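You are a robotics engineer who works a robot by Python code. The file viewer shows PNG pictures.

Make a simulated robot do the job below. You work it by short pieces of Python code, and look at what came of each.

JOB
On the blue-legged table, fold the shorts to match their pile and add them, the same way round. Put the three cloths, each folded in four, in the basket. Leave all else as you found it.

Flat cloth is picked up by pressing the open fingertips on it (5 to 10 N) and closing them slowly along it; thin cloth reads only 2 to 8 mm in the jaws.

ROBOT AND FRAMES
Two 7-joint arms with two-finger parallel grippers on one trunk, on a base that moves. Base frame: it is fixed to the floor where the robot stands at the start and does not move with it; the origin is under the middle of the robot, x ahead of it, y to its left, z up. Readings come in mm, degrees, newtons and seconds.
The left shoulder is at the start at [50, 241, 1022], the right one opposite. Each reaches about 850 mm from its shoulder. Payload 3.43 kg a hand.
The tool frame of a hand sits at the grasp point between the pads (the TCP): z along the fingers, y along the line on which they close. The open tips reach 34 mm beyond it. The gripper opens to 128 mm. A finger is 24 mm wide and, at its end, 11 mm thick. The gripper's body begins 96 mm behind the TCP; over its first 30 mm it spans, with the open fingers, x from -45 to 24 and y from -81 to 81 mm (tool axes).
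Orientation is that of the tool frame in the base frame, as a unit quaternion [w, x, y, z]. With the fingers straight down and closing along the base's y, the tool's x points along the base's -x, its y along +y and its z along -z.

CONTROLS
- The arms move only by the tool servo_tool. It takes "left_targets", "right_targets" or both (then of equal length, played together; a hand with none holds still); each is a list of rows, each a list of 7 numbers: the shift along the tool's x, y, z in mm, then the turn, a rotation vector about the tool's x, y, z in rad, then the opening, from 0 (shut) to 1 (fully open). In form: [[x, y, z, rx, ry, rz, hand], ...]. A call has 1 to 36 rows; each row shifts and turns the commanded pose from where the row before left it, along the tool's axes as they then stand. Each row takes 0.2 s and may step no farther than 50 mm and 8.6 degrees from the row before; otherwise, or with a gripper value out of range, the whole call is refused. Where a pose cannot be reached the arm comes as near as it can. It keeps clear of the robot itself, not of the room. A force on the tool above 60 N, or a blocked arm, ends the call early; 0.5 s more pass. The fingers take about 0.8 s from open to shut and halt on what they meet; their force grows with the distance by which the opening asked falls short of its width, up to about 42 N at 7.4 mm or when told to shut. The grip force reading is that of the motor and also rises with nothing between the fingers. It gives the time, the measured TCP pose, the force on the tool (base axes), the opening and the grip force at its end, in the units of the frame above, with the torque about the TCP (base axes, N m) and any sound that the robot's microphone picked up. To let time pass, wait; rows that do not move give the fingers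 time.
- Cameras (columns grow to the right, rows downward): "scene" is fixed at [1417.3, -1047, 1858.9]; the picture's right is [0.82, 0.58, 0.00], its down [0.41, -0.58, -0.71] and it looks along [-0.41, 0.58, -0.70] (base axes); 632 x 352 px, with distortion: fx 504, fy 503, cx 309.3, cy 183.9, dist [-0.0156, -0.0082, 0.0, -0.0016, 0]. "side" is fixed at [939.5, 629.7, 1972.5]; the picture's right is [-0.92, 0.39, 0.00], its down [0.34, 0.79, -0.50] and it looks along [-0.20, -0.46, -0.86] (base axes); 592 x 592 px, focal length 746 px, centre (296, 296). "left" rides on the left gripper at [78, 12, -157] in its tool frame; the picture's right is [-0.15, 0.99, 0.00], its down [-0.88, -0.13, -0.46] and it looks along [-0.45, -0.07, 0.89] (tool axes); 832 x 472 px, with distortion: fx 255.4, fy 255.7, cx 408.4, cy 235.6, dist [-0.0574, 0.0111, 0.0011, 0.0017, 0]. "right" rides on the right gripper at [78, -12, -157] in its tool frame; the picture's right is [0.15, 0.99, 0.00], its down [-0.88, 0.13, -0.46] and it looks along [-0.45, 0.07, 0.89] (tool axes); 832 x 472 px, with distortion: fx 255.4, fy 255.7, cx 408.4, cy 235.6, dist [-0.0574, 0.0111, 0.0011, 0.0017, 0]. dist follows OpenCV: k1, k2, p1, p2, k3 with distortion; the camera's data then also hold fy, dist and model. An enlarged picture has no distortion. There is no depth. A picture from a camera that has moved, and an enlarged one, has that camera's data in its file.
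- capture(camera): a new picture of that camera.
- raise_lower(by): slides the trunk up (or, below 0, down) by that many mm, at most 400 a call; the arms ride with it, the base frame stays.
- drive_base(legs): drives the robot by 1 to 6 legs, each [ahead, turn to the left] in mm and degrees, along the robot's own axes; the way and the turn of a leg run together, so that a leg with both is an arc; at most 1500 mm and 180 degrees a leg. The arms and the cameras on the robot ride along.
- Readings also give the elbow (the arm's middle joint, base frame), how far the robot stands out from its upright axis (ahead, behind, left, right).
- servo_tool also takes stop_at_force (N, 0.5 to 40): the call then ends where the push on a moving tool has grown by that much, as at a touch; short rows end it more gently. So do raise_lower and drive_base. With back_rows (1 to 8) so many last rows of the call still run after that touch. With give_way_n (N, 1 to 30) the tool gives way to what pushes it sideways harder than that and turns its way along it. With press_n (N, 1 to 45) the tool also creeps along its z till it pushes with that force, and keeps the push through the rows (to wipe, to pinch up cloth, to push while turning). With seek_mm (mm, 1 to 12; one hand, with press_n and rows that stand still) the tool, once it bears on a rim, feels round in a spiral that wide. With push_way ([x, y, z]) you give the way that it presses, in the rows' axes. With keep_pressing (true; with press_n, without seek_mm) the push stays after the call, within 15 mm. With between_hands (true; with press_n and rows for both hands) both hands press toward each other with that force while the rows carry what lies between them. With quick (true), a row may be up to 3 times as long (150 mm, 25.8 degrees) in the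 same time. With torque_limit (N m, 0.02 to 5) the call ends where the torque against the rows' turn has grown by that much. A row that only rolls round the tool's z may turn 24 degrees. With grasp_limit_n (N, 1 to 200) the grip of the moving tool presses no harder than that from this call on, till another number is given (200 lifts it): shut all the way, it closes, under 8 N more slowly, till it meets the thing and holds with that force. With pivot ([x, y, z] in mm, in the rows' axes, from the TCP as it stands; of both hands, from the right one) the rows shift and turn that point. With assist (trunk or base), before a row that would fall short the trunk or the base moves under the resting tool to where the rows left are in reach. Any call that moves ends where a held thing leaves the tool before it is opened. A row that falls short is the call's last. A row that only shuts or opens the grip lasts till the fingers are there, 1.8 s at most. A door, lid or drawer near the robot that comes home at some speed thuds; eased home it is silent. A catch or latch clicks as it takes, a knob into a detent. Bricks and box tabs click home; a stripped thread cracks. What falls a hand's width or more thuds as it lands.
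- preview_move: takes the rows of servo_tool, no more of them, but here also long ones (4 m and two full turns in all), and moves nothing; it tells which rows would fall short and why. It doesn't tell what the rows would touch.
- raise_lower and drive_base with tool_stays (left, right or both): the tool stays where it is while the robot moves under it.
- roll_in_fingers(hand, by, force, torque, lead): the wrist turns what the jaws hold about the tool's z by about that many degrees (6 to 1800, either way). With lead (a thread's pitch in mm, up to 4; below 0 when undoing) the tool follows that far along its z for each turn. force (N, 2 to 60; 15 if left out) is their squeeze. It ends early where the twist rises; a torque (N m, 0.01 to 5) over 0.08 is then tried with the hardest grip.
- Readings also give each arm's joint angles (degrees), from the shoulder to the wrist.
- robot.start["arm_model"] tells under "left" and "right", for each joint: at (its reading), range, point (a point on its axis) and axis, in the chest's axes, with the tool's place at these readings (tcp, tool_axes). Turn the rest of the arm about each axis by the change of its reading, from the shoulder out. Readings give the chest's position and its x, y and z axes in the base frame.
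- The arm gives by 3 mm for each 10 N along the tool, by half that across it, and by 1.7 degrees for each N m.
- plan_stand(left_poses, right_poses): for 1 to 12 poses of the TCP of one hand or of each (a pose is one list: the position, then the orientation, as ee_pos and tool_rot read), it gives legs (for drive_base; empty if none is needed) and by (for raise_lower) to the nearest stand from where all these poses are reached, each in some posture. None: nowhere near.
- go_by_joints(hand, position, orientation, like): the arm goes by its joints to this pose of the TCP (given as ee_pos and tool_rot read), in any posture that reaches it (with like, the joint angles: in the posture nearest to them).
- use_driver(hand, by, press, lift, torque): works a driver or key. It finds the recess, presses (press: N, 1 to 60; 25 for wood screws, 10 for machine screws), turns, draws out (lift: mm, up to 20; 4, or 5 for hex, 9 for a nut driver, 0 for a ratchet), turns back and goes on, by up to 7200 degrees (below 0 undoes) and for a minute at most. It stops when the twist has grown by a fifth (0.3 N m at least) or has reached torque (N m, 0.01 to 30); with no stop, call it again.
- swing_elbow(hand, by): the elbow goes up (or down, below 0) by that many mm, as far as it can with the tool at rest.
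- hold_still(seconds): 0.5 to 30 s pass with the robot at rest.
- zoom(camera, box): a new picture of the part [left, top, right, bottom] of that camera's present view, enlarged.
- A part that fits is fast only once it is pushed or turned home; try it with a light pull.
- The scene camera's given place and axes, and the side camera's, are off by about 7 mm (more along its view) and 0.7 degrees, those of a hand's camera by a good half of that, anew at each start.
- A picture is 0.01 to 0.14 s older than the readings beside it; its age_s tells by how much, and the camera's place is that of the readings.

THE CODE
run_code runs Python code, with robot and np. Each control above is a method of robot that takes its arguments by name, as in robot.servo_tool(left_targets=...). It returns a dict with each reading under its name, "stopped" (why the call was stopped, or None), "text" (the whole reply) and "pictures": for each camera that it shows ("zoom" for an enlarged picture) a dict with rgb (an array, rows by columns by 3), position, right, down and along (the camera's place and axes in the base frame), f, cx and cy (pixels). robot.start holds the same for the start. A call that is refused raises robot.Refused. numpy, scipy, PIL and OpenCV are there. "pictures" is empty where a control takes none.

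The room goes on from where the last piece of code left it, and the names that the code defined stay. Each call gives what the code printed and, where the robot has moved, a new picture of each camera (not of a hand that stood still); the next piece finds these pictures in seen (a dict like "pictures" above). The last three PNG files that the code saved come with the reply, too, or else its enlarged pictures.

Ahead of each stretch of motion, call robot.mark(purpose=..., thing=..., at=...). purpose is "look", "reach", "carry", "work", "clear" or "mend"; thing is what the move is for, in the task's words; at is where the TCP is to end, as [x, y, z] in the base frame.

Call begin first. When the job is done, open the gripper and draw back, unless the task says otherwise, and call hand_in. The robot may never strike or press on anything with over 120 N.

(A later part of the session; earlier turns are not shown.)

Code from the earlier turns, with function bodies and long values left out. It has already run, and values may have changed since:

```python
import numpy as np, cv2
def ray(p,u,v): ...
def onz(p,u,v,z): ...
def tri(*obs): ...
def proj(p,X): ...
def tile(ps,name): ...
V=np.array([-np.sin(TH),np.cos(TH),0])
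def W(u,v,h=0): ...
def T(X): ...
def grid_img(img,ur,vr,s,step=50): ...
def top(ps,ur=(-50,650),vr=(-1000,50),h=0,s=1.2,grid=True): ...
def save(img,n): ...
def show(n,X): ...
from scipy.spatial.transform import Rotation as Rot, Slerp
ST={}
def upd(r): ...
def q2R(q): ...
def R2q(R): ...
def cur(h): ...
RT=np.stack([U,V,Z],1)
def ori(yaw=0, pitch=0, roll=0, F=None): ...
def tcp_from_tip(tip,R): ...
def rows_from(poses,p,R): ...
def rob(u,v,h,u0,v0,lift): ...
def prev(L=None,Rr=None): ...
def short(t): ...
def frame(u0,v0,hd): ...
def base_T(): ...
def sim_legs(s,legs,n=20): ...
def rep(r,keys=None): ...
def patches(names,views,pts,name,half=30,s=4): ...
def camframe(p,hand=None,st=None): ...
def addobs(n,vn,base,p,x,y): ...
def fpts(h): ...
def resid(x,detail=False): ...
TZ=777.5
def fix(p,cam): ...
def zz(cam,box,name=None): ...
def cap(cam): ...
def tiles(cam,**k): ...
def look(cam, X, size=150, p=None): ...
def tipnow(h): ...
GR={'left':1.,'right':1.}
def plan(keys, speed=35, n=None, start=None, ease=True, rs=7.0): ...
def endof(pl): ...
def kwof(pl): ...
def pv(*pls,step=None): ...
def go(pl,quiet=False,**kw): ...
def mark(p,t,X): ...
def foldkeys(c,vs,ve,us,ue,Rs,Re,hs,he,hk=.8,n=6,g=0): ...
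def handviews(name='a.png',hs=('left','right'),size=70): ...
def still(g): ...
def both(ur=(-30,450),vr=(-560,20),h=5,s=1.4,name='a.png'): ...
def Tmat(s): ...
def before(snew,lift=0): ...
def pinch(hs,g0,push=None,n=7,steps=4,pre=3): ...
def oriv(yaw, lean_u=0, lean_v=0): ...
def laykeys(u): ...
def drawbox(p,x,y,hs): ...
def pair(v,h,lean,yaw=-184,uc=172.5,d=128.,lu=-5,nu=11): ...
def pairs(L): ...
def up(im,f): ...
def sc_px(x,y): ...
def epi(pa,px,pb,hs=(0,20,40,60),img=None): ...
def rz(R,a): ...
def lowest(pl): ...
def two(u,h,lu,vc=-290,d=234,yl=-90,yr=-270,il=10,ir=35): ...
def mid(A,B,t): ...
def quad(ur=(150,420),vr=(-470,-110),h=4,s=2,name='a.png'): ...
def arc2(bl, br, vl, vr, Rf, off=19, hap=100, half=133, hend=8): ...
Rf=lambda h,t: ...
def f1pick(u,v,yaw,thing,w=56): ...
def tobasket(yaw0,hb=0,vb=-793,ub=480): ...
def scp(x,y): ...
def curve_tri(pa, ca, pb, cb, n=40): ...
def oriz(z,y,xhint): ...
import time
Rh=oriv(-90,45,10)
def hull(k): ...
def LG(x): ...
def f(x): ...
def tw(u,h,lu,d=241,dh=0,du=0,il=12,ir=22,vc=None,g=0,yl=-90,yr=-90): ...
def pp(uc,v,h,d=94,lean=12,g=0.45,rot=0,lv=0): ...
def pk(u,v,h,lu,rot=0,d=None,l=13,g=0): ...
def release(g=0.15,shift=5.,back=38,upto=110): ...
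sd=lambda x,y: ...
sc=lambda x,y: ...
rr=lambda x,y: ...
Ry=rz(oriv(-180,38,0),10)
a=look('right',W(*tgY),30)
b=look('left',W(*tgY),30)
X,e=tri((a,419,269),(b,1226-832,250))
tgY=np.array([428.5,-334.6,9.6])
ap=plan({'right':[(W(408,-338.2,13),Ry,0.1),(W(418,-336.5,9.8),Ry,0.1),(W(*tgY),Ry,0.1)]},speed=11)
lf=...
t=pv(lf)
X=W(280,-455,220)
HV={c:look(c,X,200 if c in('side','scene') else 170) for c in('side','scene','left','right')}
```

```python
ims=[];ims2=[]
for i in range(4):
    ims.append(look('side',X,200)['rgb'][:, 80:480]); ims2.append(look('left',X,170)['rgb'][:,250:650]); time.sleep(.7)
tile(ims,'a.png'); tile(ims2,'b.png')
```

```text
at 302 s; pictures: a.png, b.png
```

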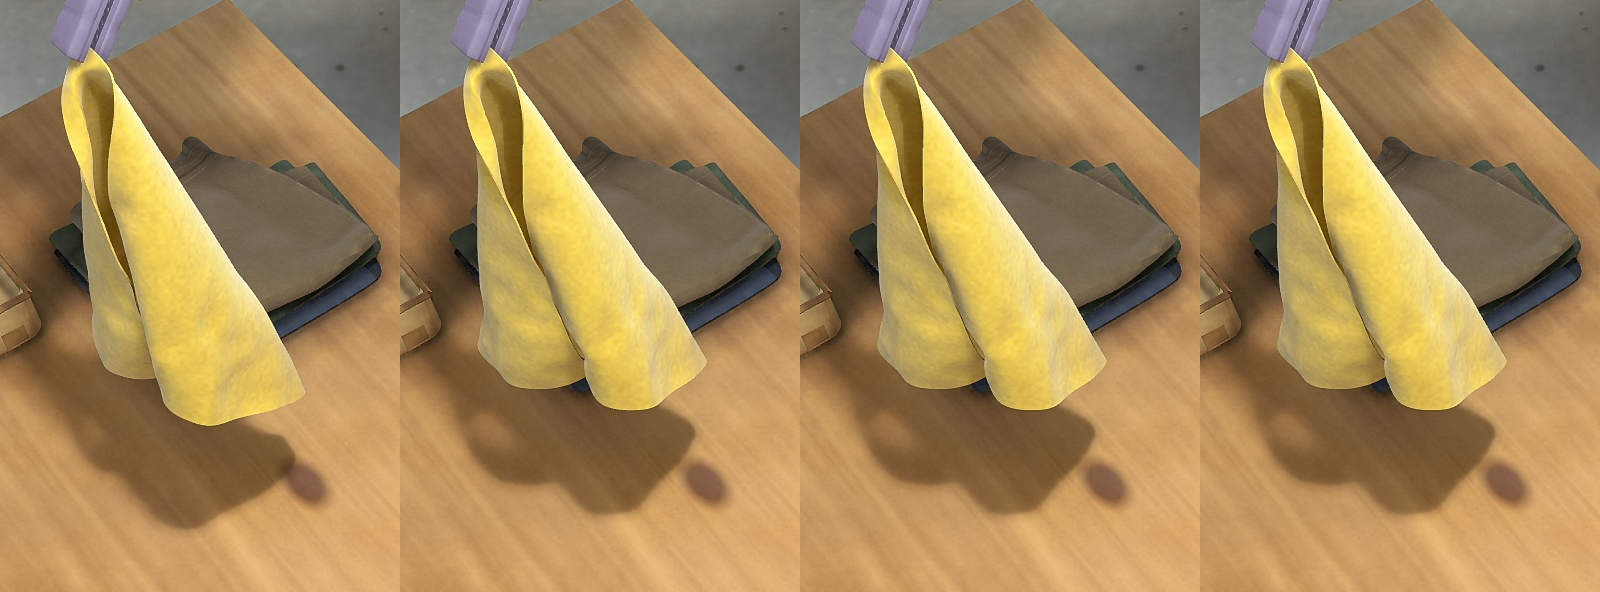

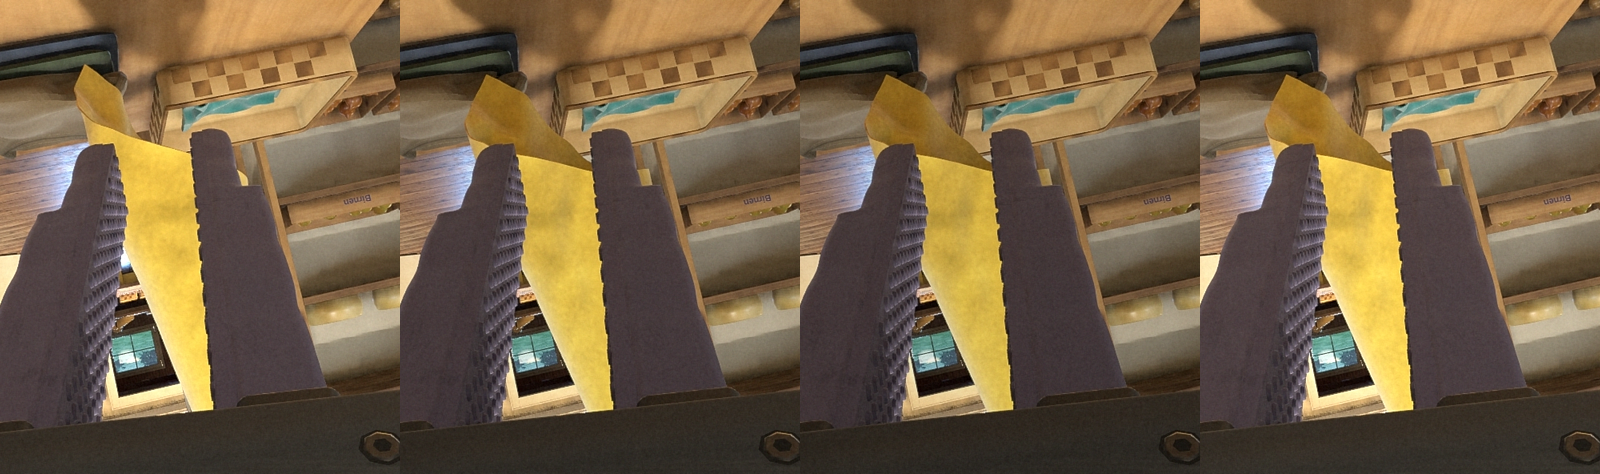

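```python
s1=look('side',X,200)
q=(80+183,357)
for h in (170,190,210): print(T(onz(s1,*q,TZ+h)), np.linalg.norm(onz(s1,*q,TZ+h)-tipnow('right')))
Xs=onz(s1,*q,TZ+185)
HZ={c:look(c,Xs,75) for c in('side','scene','left','right')}
tile([up(HZ['side']['rgb'],1.3),up(HZ['scene']['rgb'],1.5)],'a.png'); tile([HZ['left']['rgb'],HZ['right']['rgb']],'b.png')
print({c:proj(HZ[c],Xs) for c in HZ})
```

```text
[ 297.8 -453.4  170. ] 269.6798514127692
[ 302.7 -437.4  190. ] 250.8563911984542
[ 307.5 -421.5  210. ] 233.4238682568201
{'side': array([297.4, 296.5]), 'scene': array([317. , 176.5]), 'left': array([419.4, 239.6]), 'right': array([433. , 248.7])}
at 302 s; pictures: a.png, b.png
```

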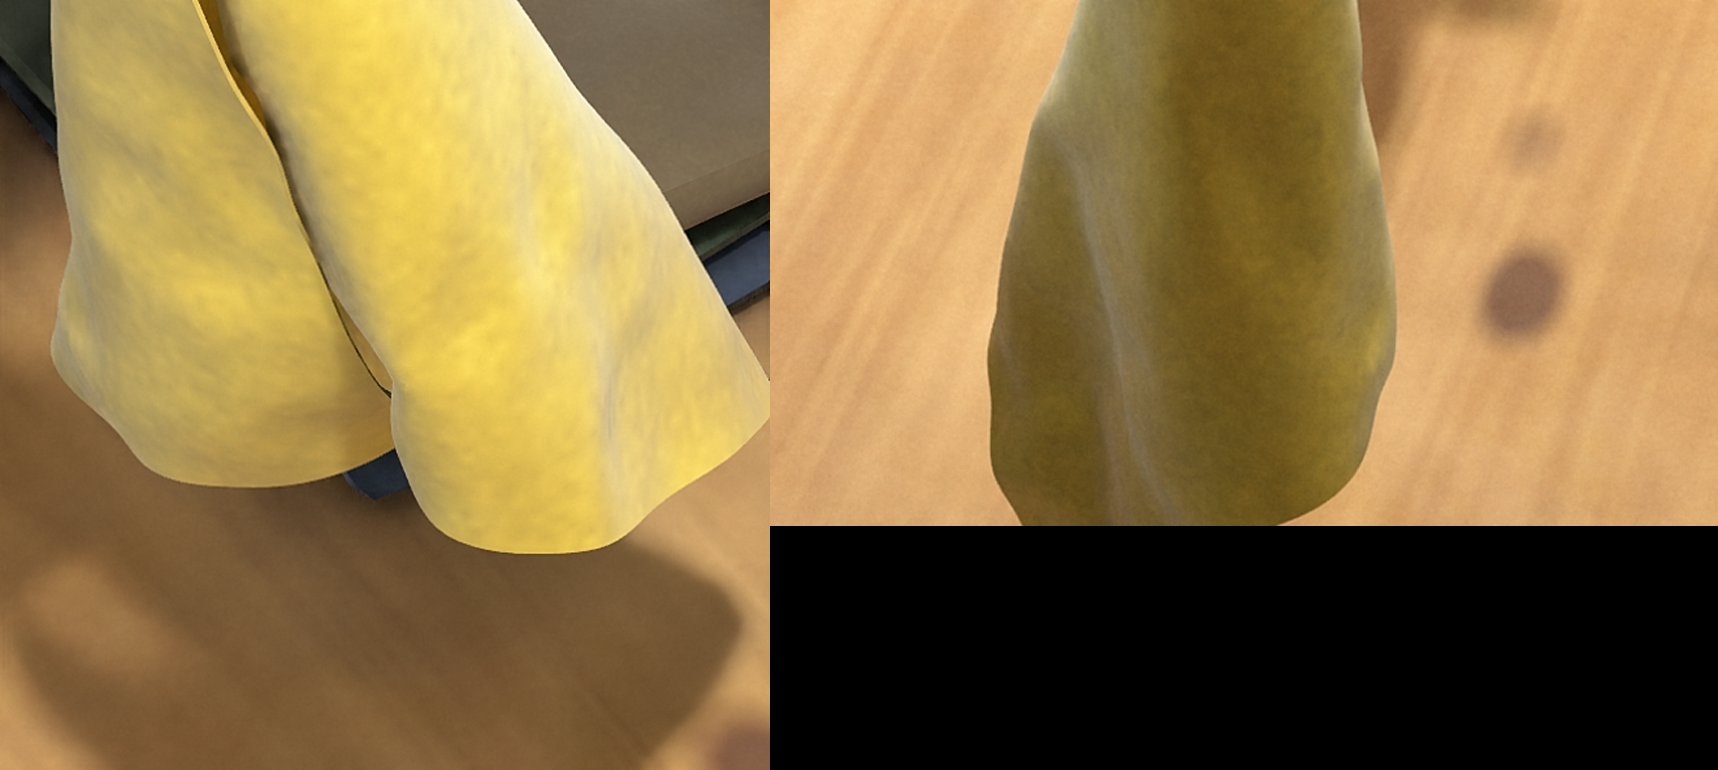

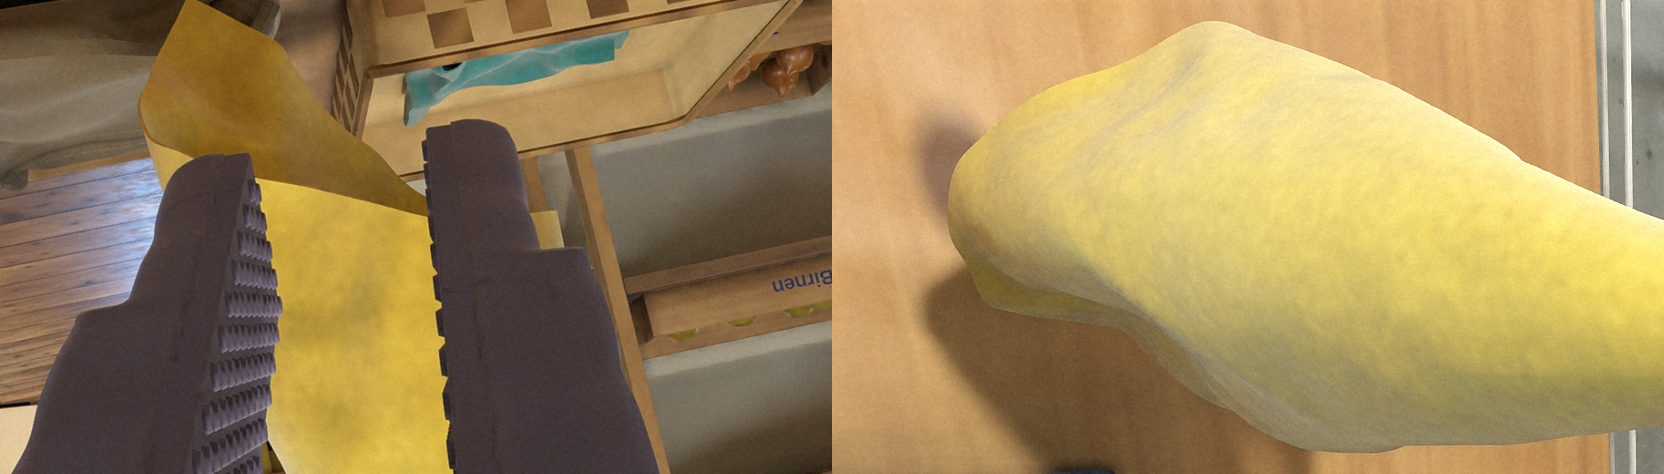

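```python
print(T(tipnow('right')))
st={'right':(tipnow('right'),cur('right')[1],0)}
for ir in (35,50):
    seq=[(W(280,-470,410),oriv(-30,25,25),0),(W(240,-480,350),oriv(30,10,ir),0),(W(200,-490,295),oriv(90,0,ir),0),(W(260,-490,200),oriv(90,0,ir),0),(W(388,-490,100),oriv(90,0,ir),0),(W(290,-490,95),oriv(90,15,ir),0),(W(221,-490,14),oriv(90,26,ir),0)]
    print(ir,pv(plan({'right':seq},start=st)))
for a,lu,lv in((130,0,35),(130,20,30),(110,30,20),(130,45,10)):
    seq=[(W(295,-462,440),oriv(-90+a/2,(45+lu)/2,(10+lv)/2),0),(W(295,-462,440),oriv(-90+a,lu,lv),0)]
    print(a,lu,lv,pv(plan({'right':seq},start=st)))
```

```text
[ 294.6 -462.   439.5]
35 [[41] rows->36] right hand would fall short: row 23, 24, 25, 26, 27, 28, 29, 30, 31, 32, 33, 34, 35, 36 (row 23: joint 6, 7 at its end ; short by 10.0 mm and 8.0 degrees; another posture of the arm reaches the last pose)
50 [[41] rows->36] right hand would fall short: row 23, 24, 25, 26, 27, 28, 29, 30, 31, 32, 33, 34, 35, 36 (row 23: joint 6, 7 at its end ; short by 11.0 mm and 9.0 degrees; another posture of the arm reaches the last pose)
130 0 35 [[21] rows->21] every row is in reach
130 20 30 [[20] rows->20] every row is in reach
110 30 20 [[18] rows->18] every row is in reach
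130 45 10 [[21] rows->21] every row is in reach
at 302 s; pictures: scene, side
```

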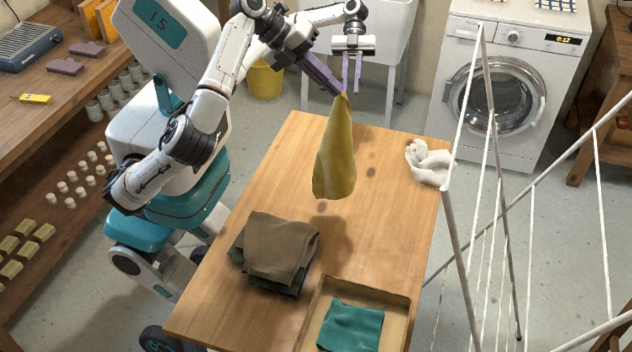

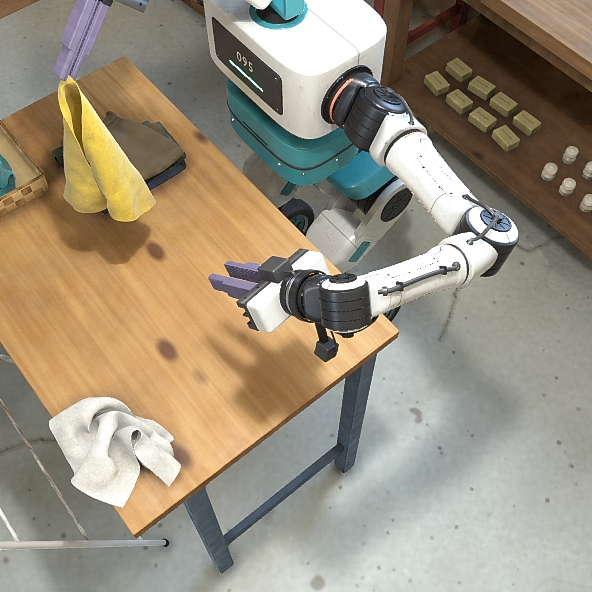

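```python
def oL(az,pitch=10,roll=0):
    # left hand coming from azimuth az, camera beneath
    a=np.radians(az); p=np.radians(pitch)
    z=np.array([-np.cos(a)*np.cos(p),-np.sin(a)*np.cos(p),-np.sin(p)]); y=np.array([np.sin(a),-np.cos(a),0])
    R=oriz(z,y,(0,0,-1)); return R@Rot.from_euler('z',roll,degrees=True).as_matrix()
Rh2=oriv(35,40,10)
mv=plan({'right':[(W(295,-462,440),mid(cur('right')[1],Rh2,.5),0),(W(295,-462,440),Rh2,0)],
         'left':[(W(258,-265,290),mid(cur('left')[1],oL(105),.55),0.17),(W(265,-345,325),oL(105),0.17)]},speed=25,rs=5.5)
t=pv(mv); print(t)
if 'every row' in t:
    mark('reach','yellow cloth',mv['left'][-1][0])
    r=go(mv)
    time.sleep(2.5)
```

```text
[[25] rows->25] every row is in reach
t=307.7 stopped=None
 left: tipT=[ 264.6 -344.8  324.6] w=22.0 gf=0.1 F=[-0.9, 2.6, -1.5] q=[113.3, 77.4, -92.2, 107.8, 161.3, -50.8, -56.4] el=[-53.7  47.7 276.5]
 right: tipT=[ 295.  -461.2  439.2] w=1.8 gf=41.9 F=[1.5, 1.7, -1.5] q=[135.4, 4.0, -70.2, 66.0, -89.7, 103.7, -145.4] el=[  75.  -736.1  468.5]
  ["left joints allow a turn about the tool's z of: [120.0, -230.0]", "right joints allow a turn about the tool's z of: [310.0, -20.0]"]
at 308 s; pictures: scene, right, left, side
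```

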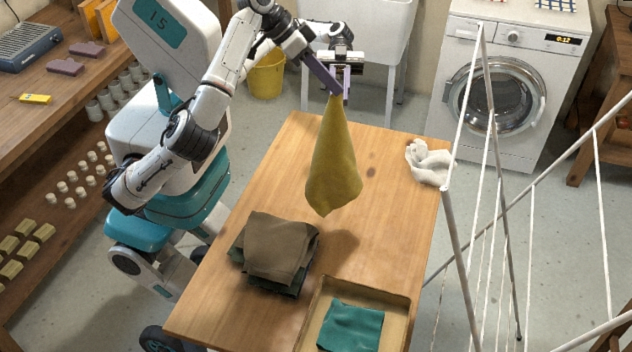

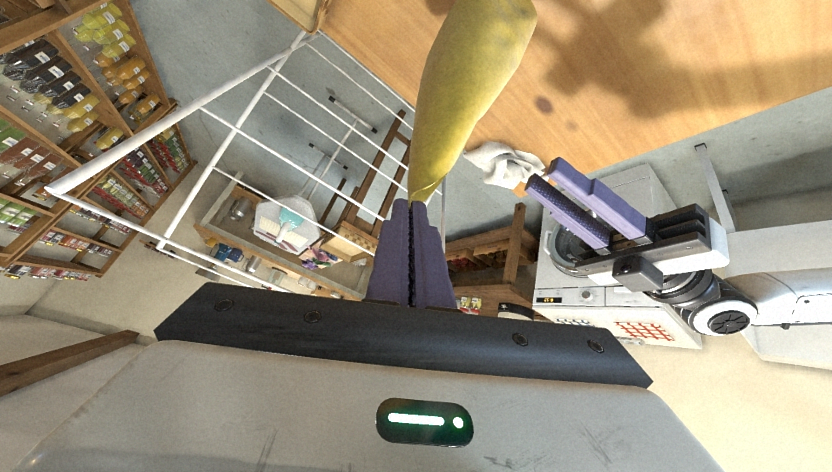

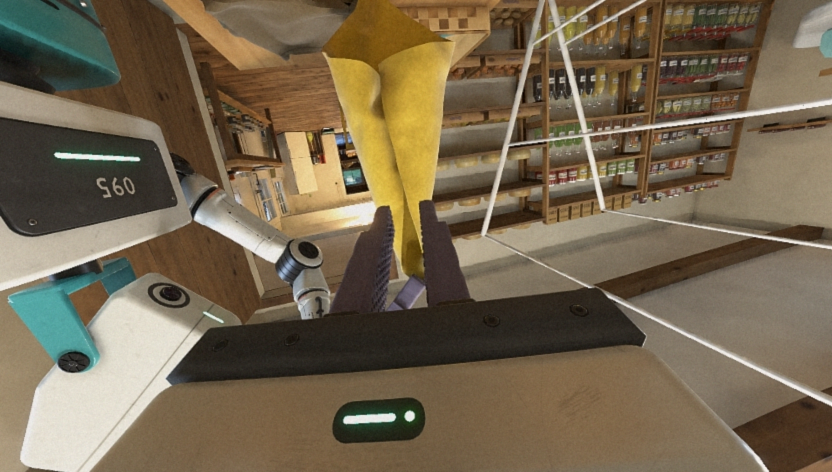

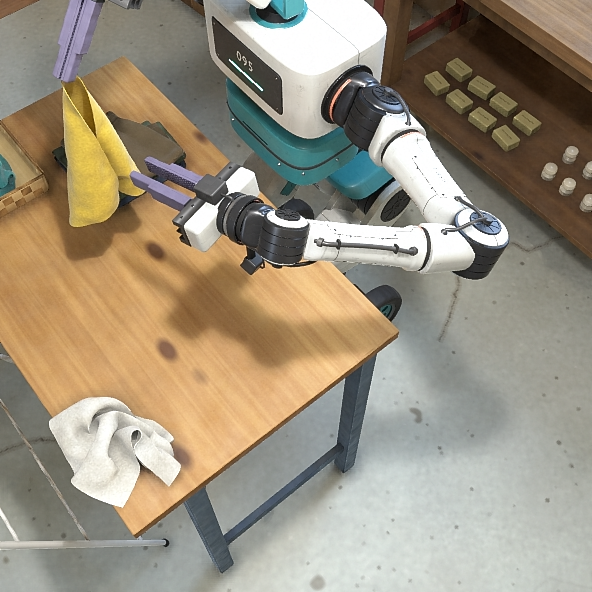

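```python
for i in range(3): 
    time.sleep(1); _=cap('left')
Xa=W(295,-455,350); Xb=W(295,-455,200)
HA={c:look(c,Xa,110) for c in('side','left','right')}
HB={c:look(c,Xb,100) for c in('side','left','right')}
tile([HA['side']['rgb'],HA['left']['rgb'][::-1,::-1]],'a.png'); tile([HB['side']['rgb'],HB['left']['rgb'][::-1,::-1]],'b.png'); tile([HA['right']['rgb'],HB['right']['rgb']],'c.png')
```

```text
at 309 s; pictures: a.png, b.png, c.png
```

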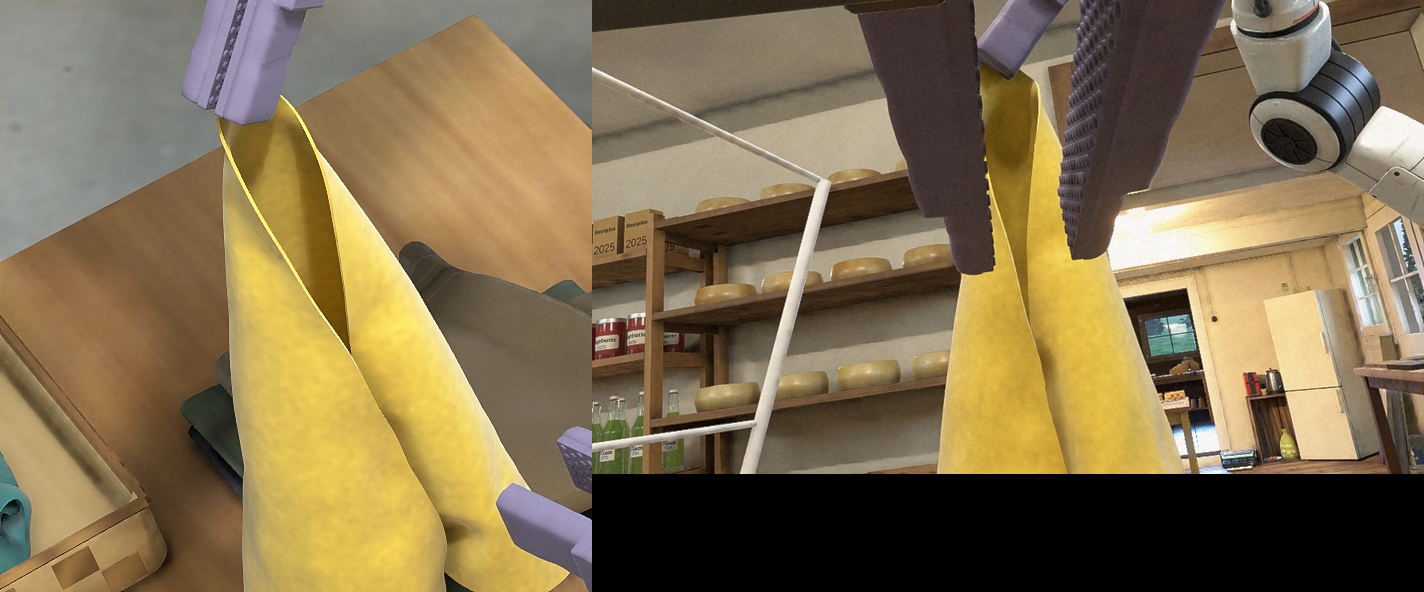

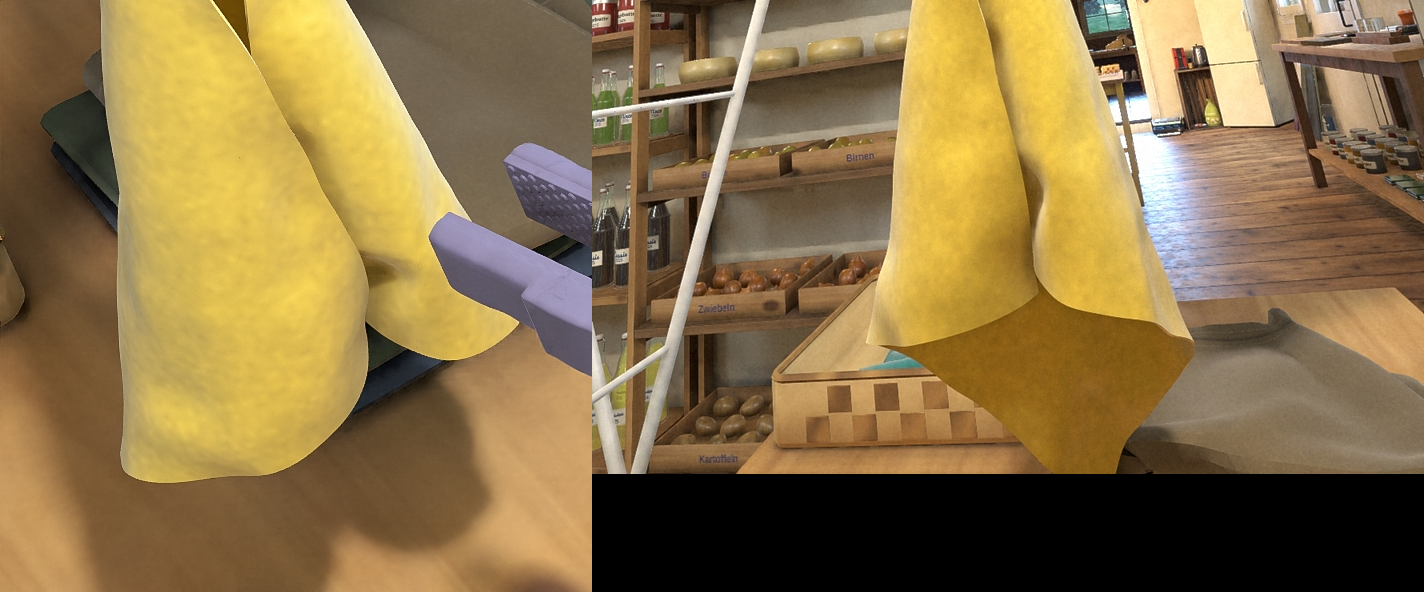

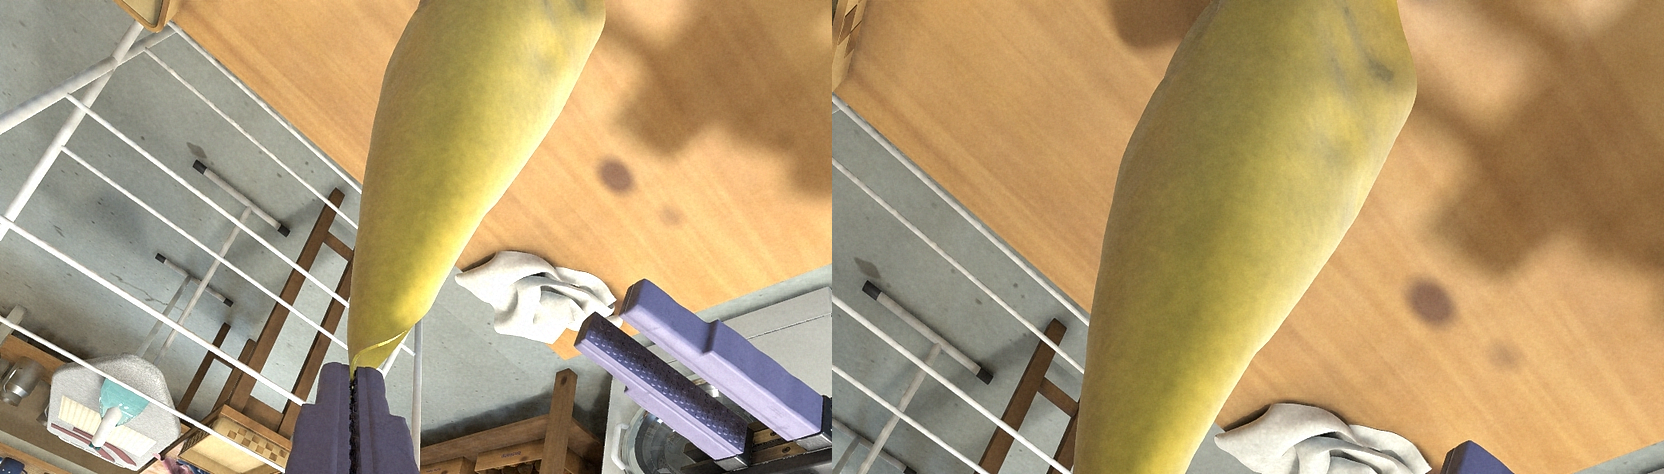

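```python
fl=lambda X,Y:(831-(X-592),473-Y)
e1L=[fl(1020,72),fl(1033,80),fl(1037,110),fl(1034,150),fl(1031,200),fl(1029,260),fl(1030,320)]
print('edge1'); curve_tri(HA['side'],[(285,100),(305,130),(318,155),(329,195),(338,240),(345,295),(350,350)],HA['left'],e1L)
print('edge1 r'); curve_tri(HA['side'],[(285,100),(305,130),(318,155)],HA['right'],[(352,368),(357,354),(375,340),(410,328),(420,318)])
print('edge2'); curve_tri(HA['side'],[(240,180),(260,215),(285,255),(310,295),(350,355)],HA['left'],[fl(985,140),fl(987,160),fl(1000,220),fl(1020,290),fl(1030,325),fl(1045,380)])
print('bottom'); 
X,e=tri((HB['side'],122,468),(HB['left'],*fl(868,343))); print(T(X),e)
X,e=tri((HB['side'],518,322),(HB['left'],*fl(1190,337))); print(T(X),e)
```

```text
edge1
(285, 100) [ 272.2 -463.5  427.9] [0.0, 0.0]
(305, 130) [ 273.3 -449.8  424.7] [0.0, 0.0]
(318, 155) [ 270.8 -452.5  409.2] [0.0, 0.0]
(329, 195) [ 272.8 -448.8  393.9] [0.0, 0.0]
(338, 240) [ 276.  -445.5  376.1] [0.1, 0.1]
(345, 295) [ 280.6 -444.2  351.7] [0.0, 0.0]
(350, 350) [ 285.3 -445.2  324.5] [0.0, 0.0]
edge1 r
(285, 100) [ 271.2 -466.4  425.2] [0.1, 0.1]
(305, 130) [ 270.3 -458.7  416.2] [0.0, 0.0]
(318, 155) [ 270.2 -454.2  407.6] [0.0, 0.0]
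edge2
(240, 180) [ 299.3 -465.3  402.6] [2.7, 2.7]
(260, 215) [ 298.5 -452.7  397.1] [0.4, 0.4]
(285, 255) [ 297.1 -443.9  383.6] [0.0, 0.0]
(310, 295) [ 294.7 -439.2  365.4] [0.0, 0.0]
(350, 355) [ 290.  -432.4  336. ] [0.0, 0.0]
bottom
[ 369.4 -465.3  158.1] [0.2, 0.2]
[ 226.5 -429.1  164.9] [5.5, 5.5]
at 309 s; pictures: none, as the robot has not moved
```

```python
Rt=oL(95,8); zT=RT.T@Rt[:,2]; print(zT)
tg=np.array([274,-471,388.])
ins=plan({'left':[(W(*(tg-75*zT+[0,0,-12])),Rt,0.125),(W(*(tg-40*zT)),Rt,0.125),(W(*tg),Rt,0.125)]},speed=18)
dn=plan({'left':[(W(277,-485,300),Rt,0.125),(W(277,-490,190),Rt,0.125)]},start=endof(ins),speed=12)
t=pv(ins,dn); print(t)
if 'every row' in t:
    mark('reach','yellow cloth',ins['left'][-1][0])
    r=go(ins)
    X=tipnow('left')
    tile([look('side',X,70)['rgb'],look('left',X,60)['rgb'][::-1,::-1]],'a.png')
```

```text
[ 0.1 -1.  -0.1]
[[11, 19] rows->30] every row is in reach
t=312.0 stopped=None
 left: tipT=[ 273.9 -470.8  388.8] w=16.1 gf=0.0 F=[-1.0, 1.7, -2.0] q=[92.4, 50.4, -58.3, 98.2, 142.1, -52.1, -36.9] el=[ 75.6 -22.9 260.5]
 right: tipT=[ 295.  -461.   439.2] w=1.8 gf=42.3 F=[1.5, 1.2, -1.7] q=[135.5, 3.9, -70.2, 65.8, -89.7, 103.8, -145.4] el=[  75.  -736.1  468.5]
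  ["left joints allow a turn about the tool's z of: [150.0, -220.0]"]
at 312 s; pictures: scene, left, side, a.png
```

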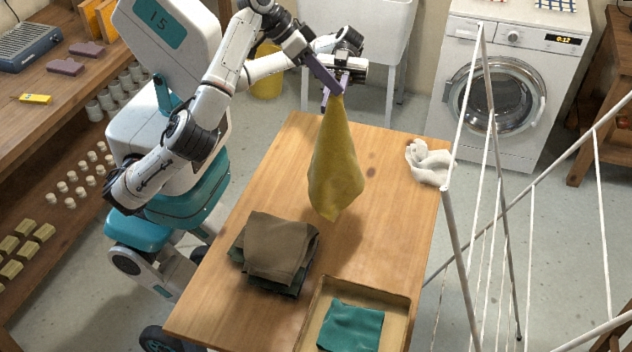

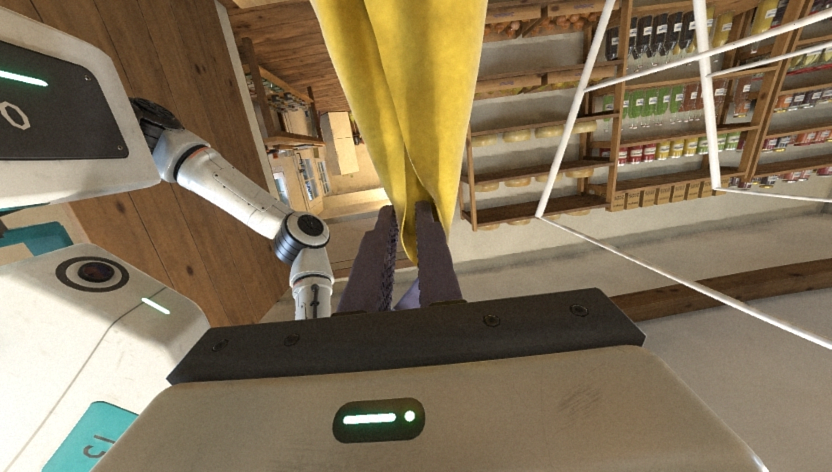

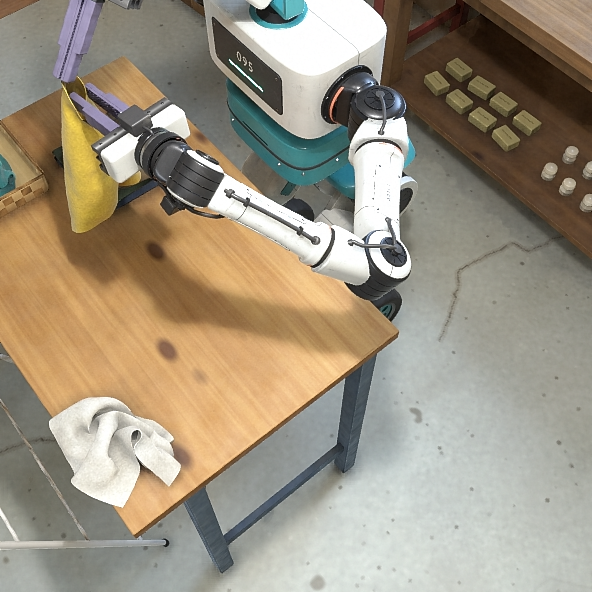

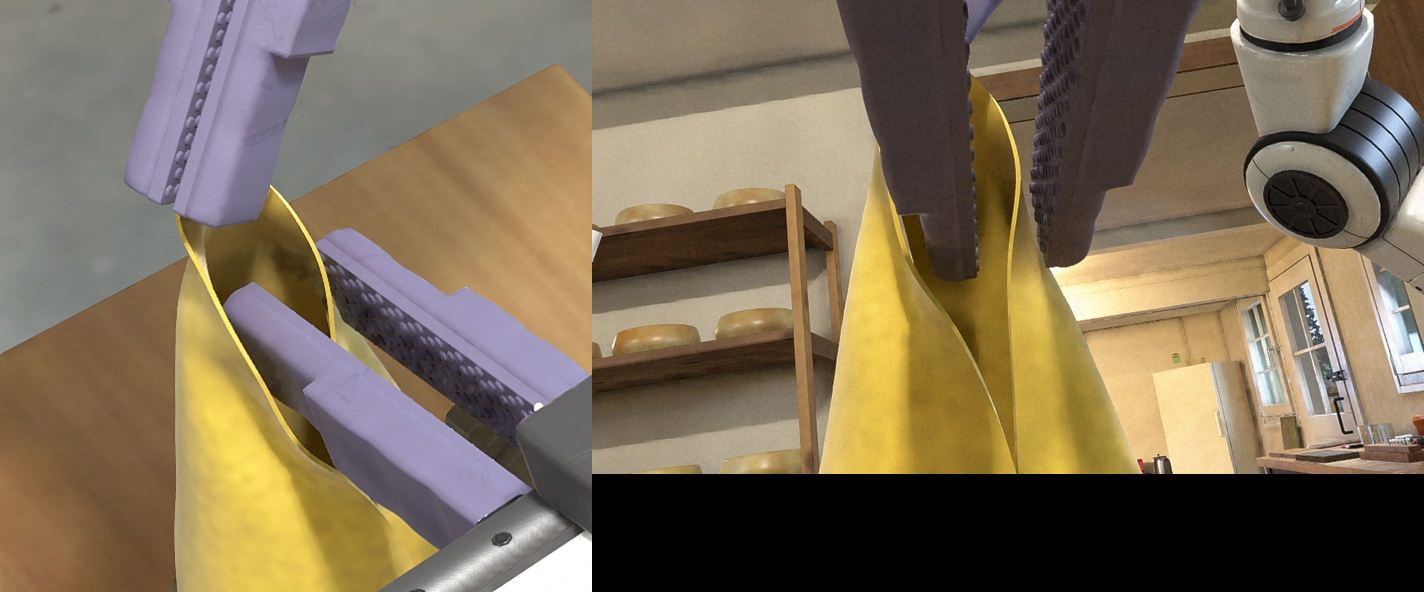

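```python
dn=plan({'left':[(W(272,-480,345),Rt,0.125),(W(270,-487,280),Rt,0.125)]},speed=11)
mark('work','yellow cloth',dn['left'][-1][0])
r=go(dn)
X=tipnow('left')
tile([look('side',X,90)['rgb'],look('left',X-[0,0,30],90)['rgb'][::-1,::-1]],'a.png')
```

```text
t=315.4 stopped=None
 left: tipT=[ 270.6 -487.7  279.6] w=16.1 gf=0.1 F=[-1.2, 1.8, -1.6] q=[76.6, 53.6, -59.2, 108.2, 139.5, -43.2, -47.1] el=[ 61.3 -11.4 207.5]
 right: tipT=[ 295.1 -461.1  439.2] w=1.8 gf=41.6 F=[1.3, 1.3, -2.0] q=[135.3, 4.1, -70.2, 66.3, -89.7, 103.7, -145.1] el=[  76.  -736.4  469.5]
  ["left joints allow a turn about the tool's z of: [140.0, -230.0]"]
at 316 s; pictures: scene, left, side, a.png
```

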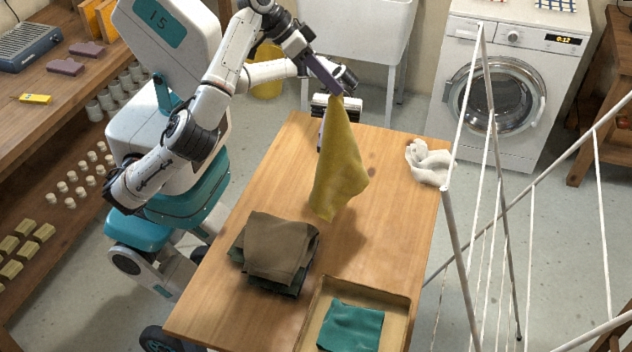

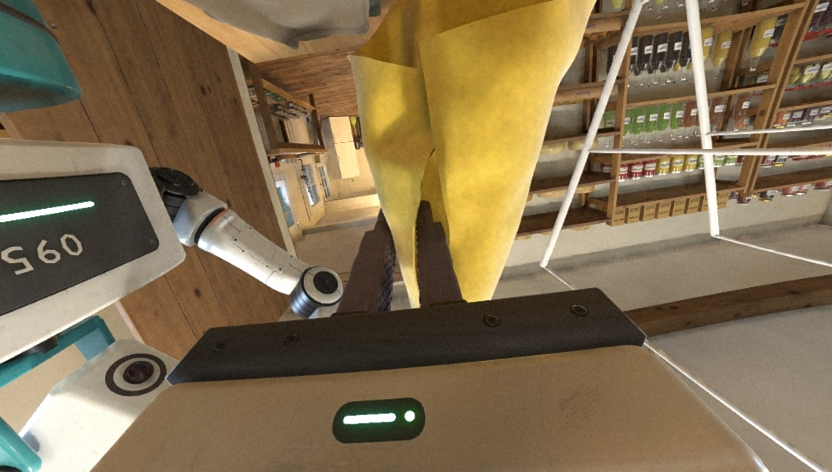

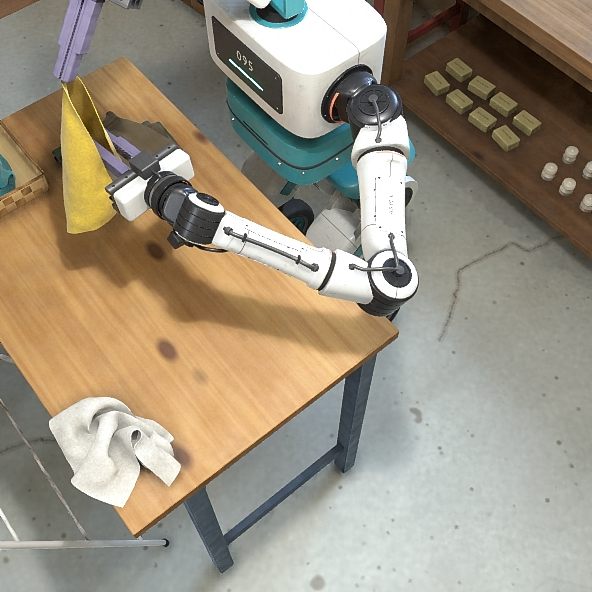

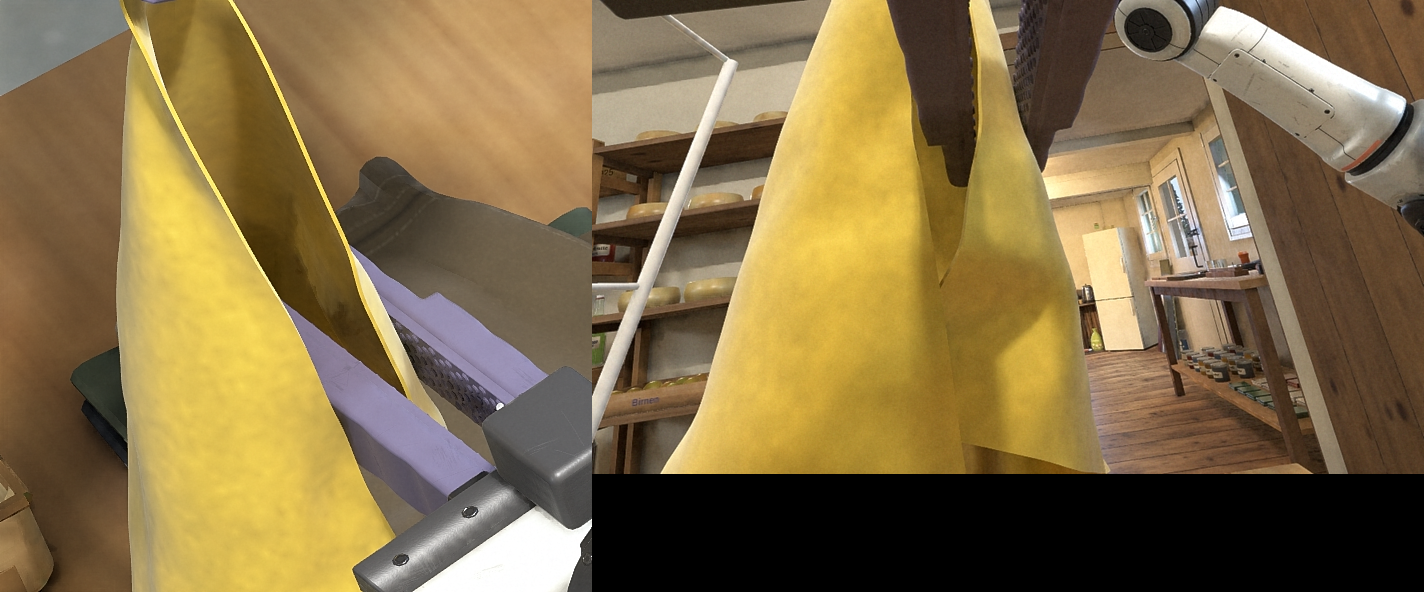

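```python
def inplane(p,x,y,h='left',off=0):
    P,R,g=cur(h); o,d=ray(p,x,y); t=((P+off*R[:,1]-o)@R[:,1])/(d@R[:,1]); Y=o+t*d
    return T(Y),np.round(R.T@(Y-tipnow(h)),1),round(float(np.linalg.norm(Y-tipnow('right' if h=='left' else 'left'))))
s=look('side',tipnow('left'),90)
for px in[(352,255),(380,325),(405,390)]: print(inplane(s,*px,off=3))
dn=plan({'left':[(W(268,-478,250),Rt,0.125),(W(266,-462,218),Rt,0.125)]},speed=10)
r=go(dn)
X=tipnow('left')
tile([look('side',X+40*V,90)['rgb'],look('left',X-[0,0,10],90)['rgb'][::-1,::-1]],'a.png')
tile([look('right',X+40*V,90)['rgb']],'b.png')
```

```text
(array([ 268.8, -433.9,  341. ]), array([-53.5,   3. , -61.5]), 105)
(array([ 268.5, -430.2,  314.9]), array([-27.2,   3. , -61.7]), 131)
(array([ 268.3, -427.3,  289.2]), array([ -1.3,   3. , -61.1]), 156)
t=318.1 stopped=None
 left: tipT=[ 265.8 -462.   218.3] w=16.1 gf=0.1 F=[-0.7, 0.5, -0.5] q=[66.9, 58.7, -58.2, 110.2, 143.1, -43.7, -58.1] el=[ 31.9   5.7 182.5]
 right: tipT=[ 295.  -461.1  439.4] w=1.8 gf=41.6 F=[1.0, 0.6, -1.8] q=[135.6, 3.8, -70.1, 65.6, -89.7, 103.8, -145.5] el=[  74.4 -734.8  467.5]
  ["left joints allow a turn about the tool's z of: [130.0, -240.0]"]
at 319 s; pictures: scene, left, side, a.png, b.png
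```

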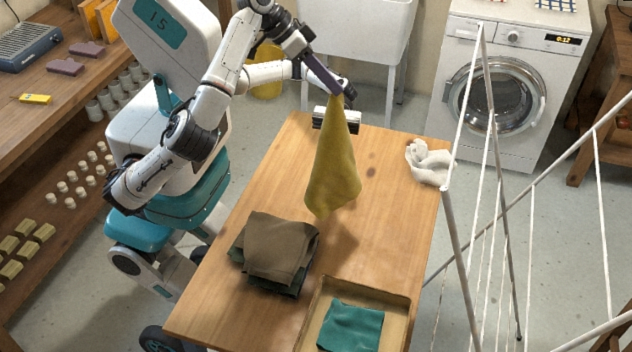

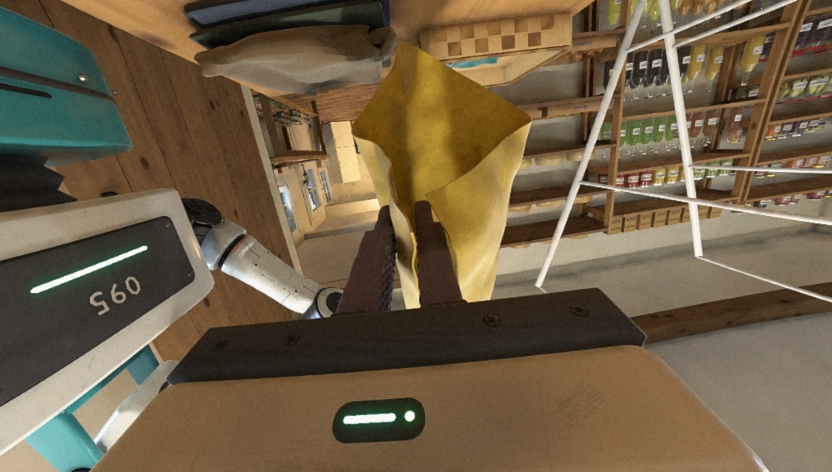

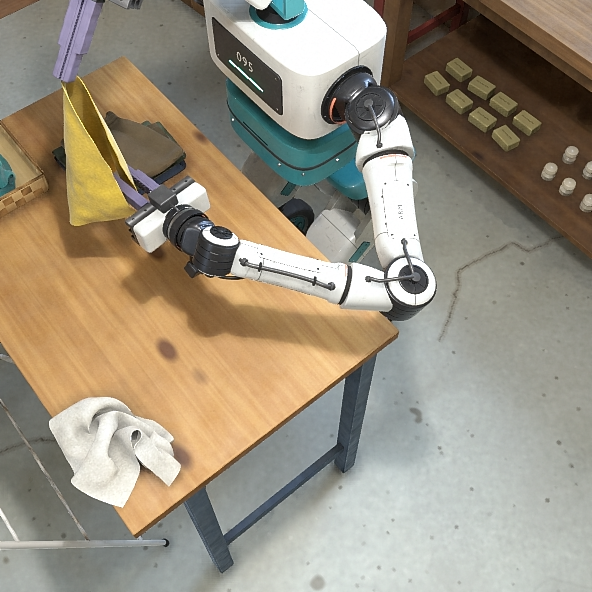

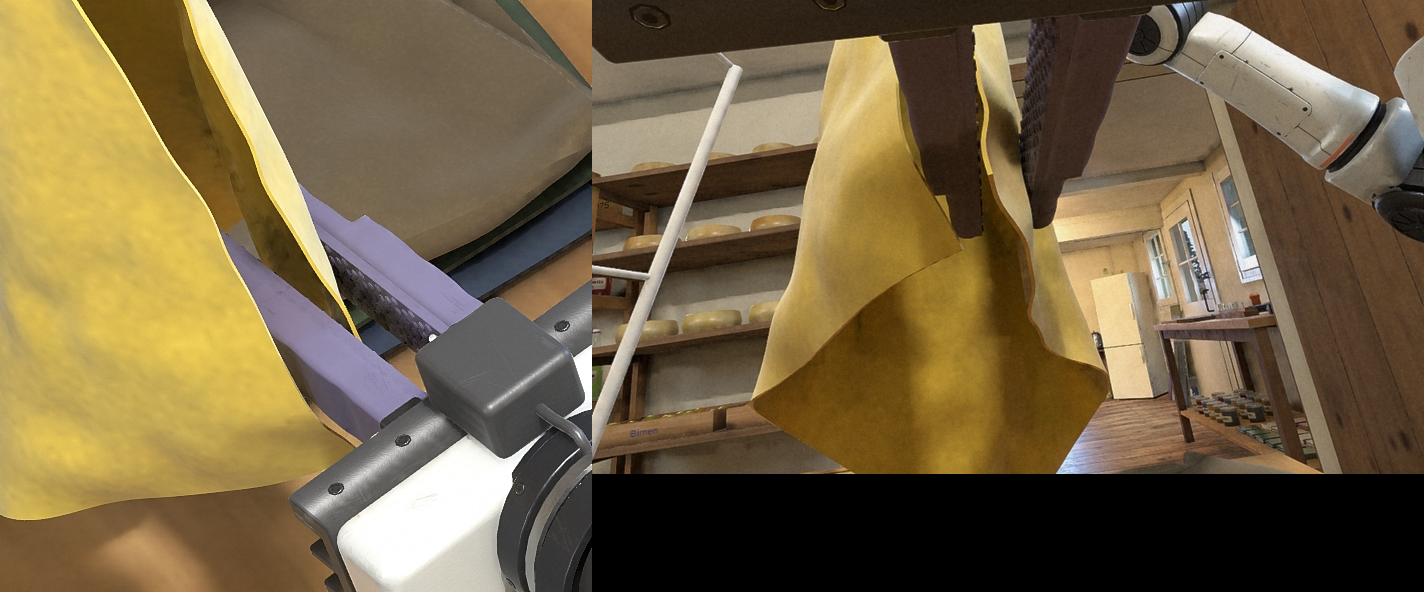

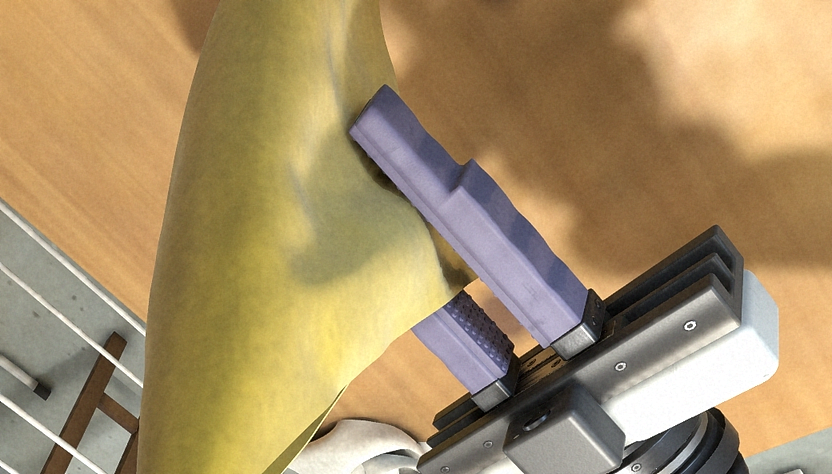

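```python
X=tipnow('left')+70*V
Hc={'side':look('side',X,50),'left':look('left',X-[0,0,15],45),'right':look('right',X,60)}
tile([Hc['side']['rgb'],Hc['left']['rgb'][::-1,::-1]],'a.png'); save(Hc['right']['rgb'],'b.png')
s=look('side',tipnow('left')+40*V,90); l=look('left',tipnow('left')-[0,0,10],90)
C,e=tri((s,358,337),(l,*fl(988,174))); print(T(C),e,cur('left')[1].T@(C-tipnow('left')),np.linalg.norm(C-tipnow('right')))
```

```text
[ 262.8 -400.2  214. ] [3.7, 3.7] [ 13.    2.5 -60.6] 235.7387047922852
at 319 s; pictures: a.png, b.png
```

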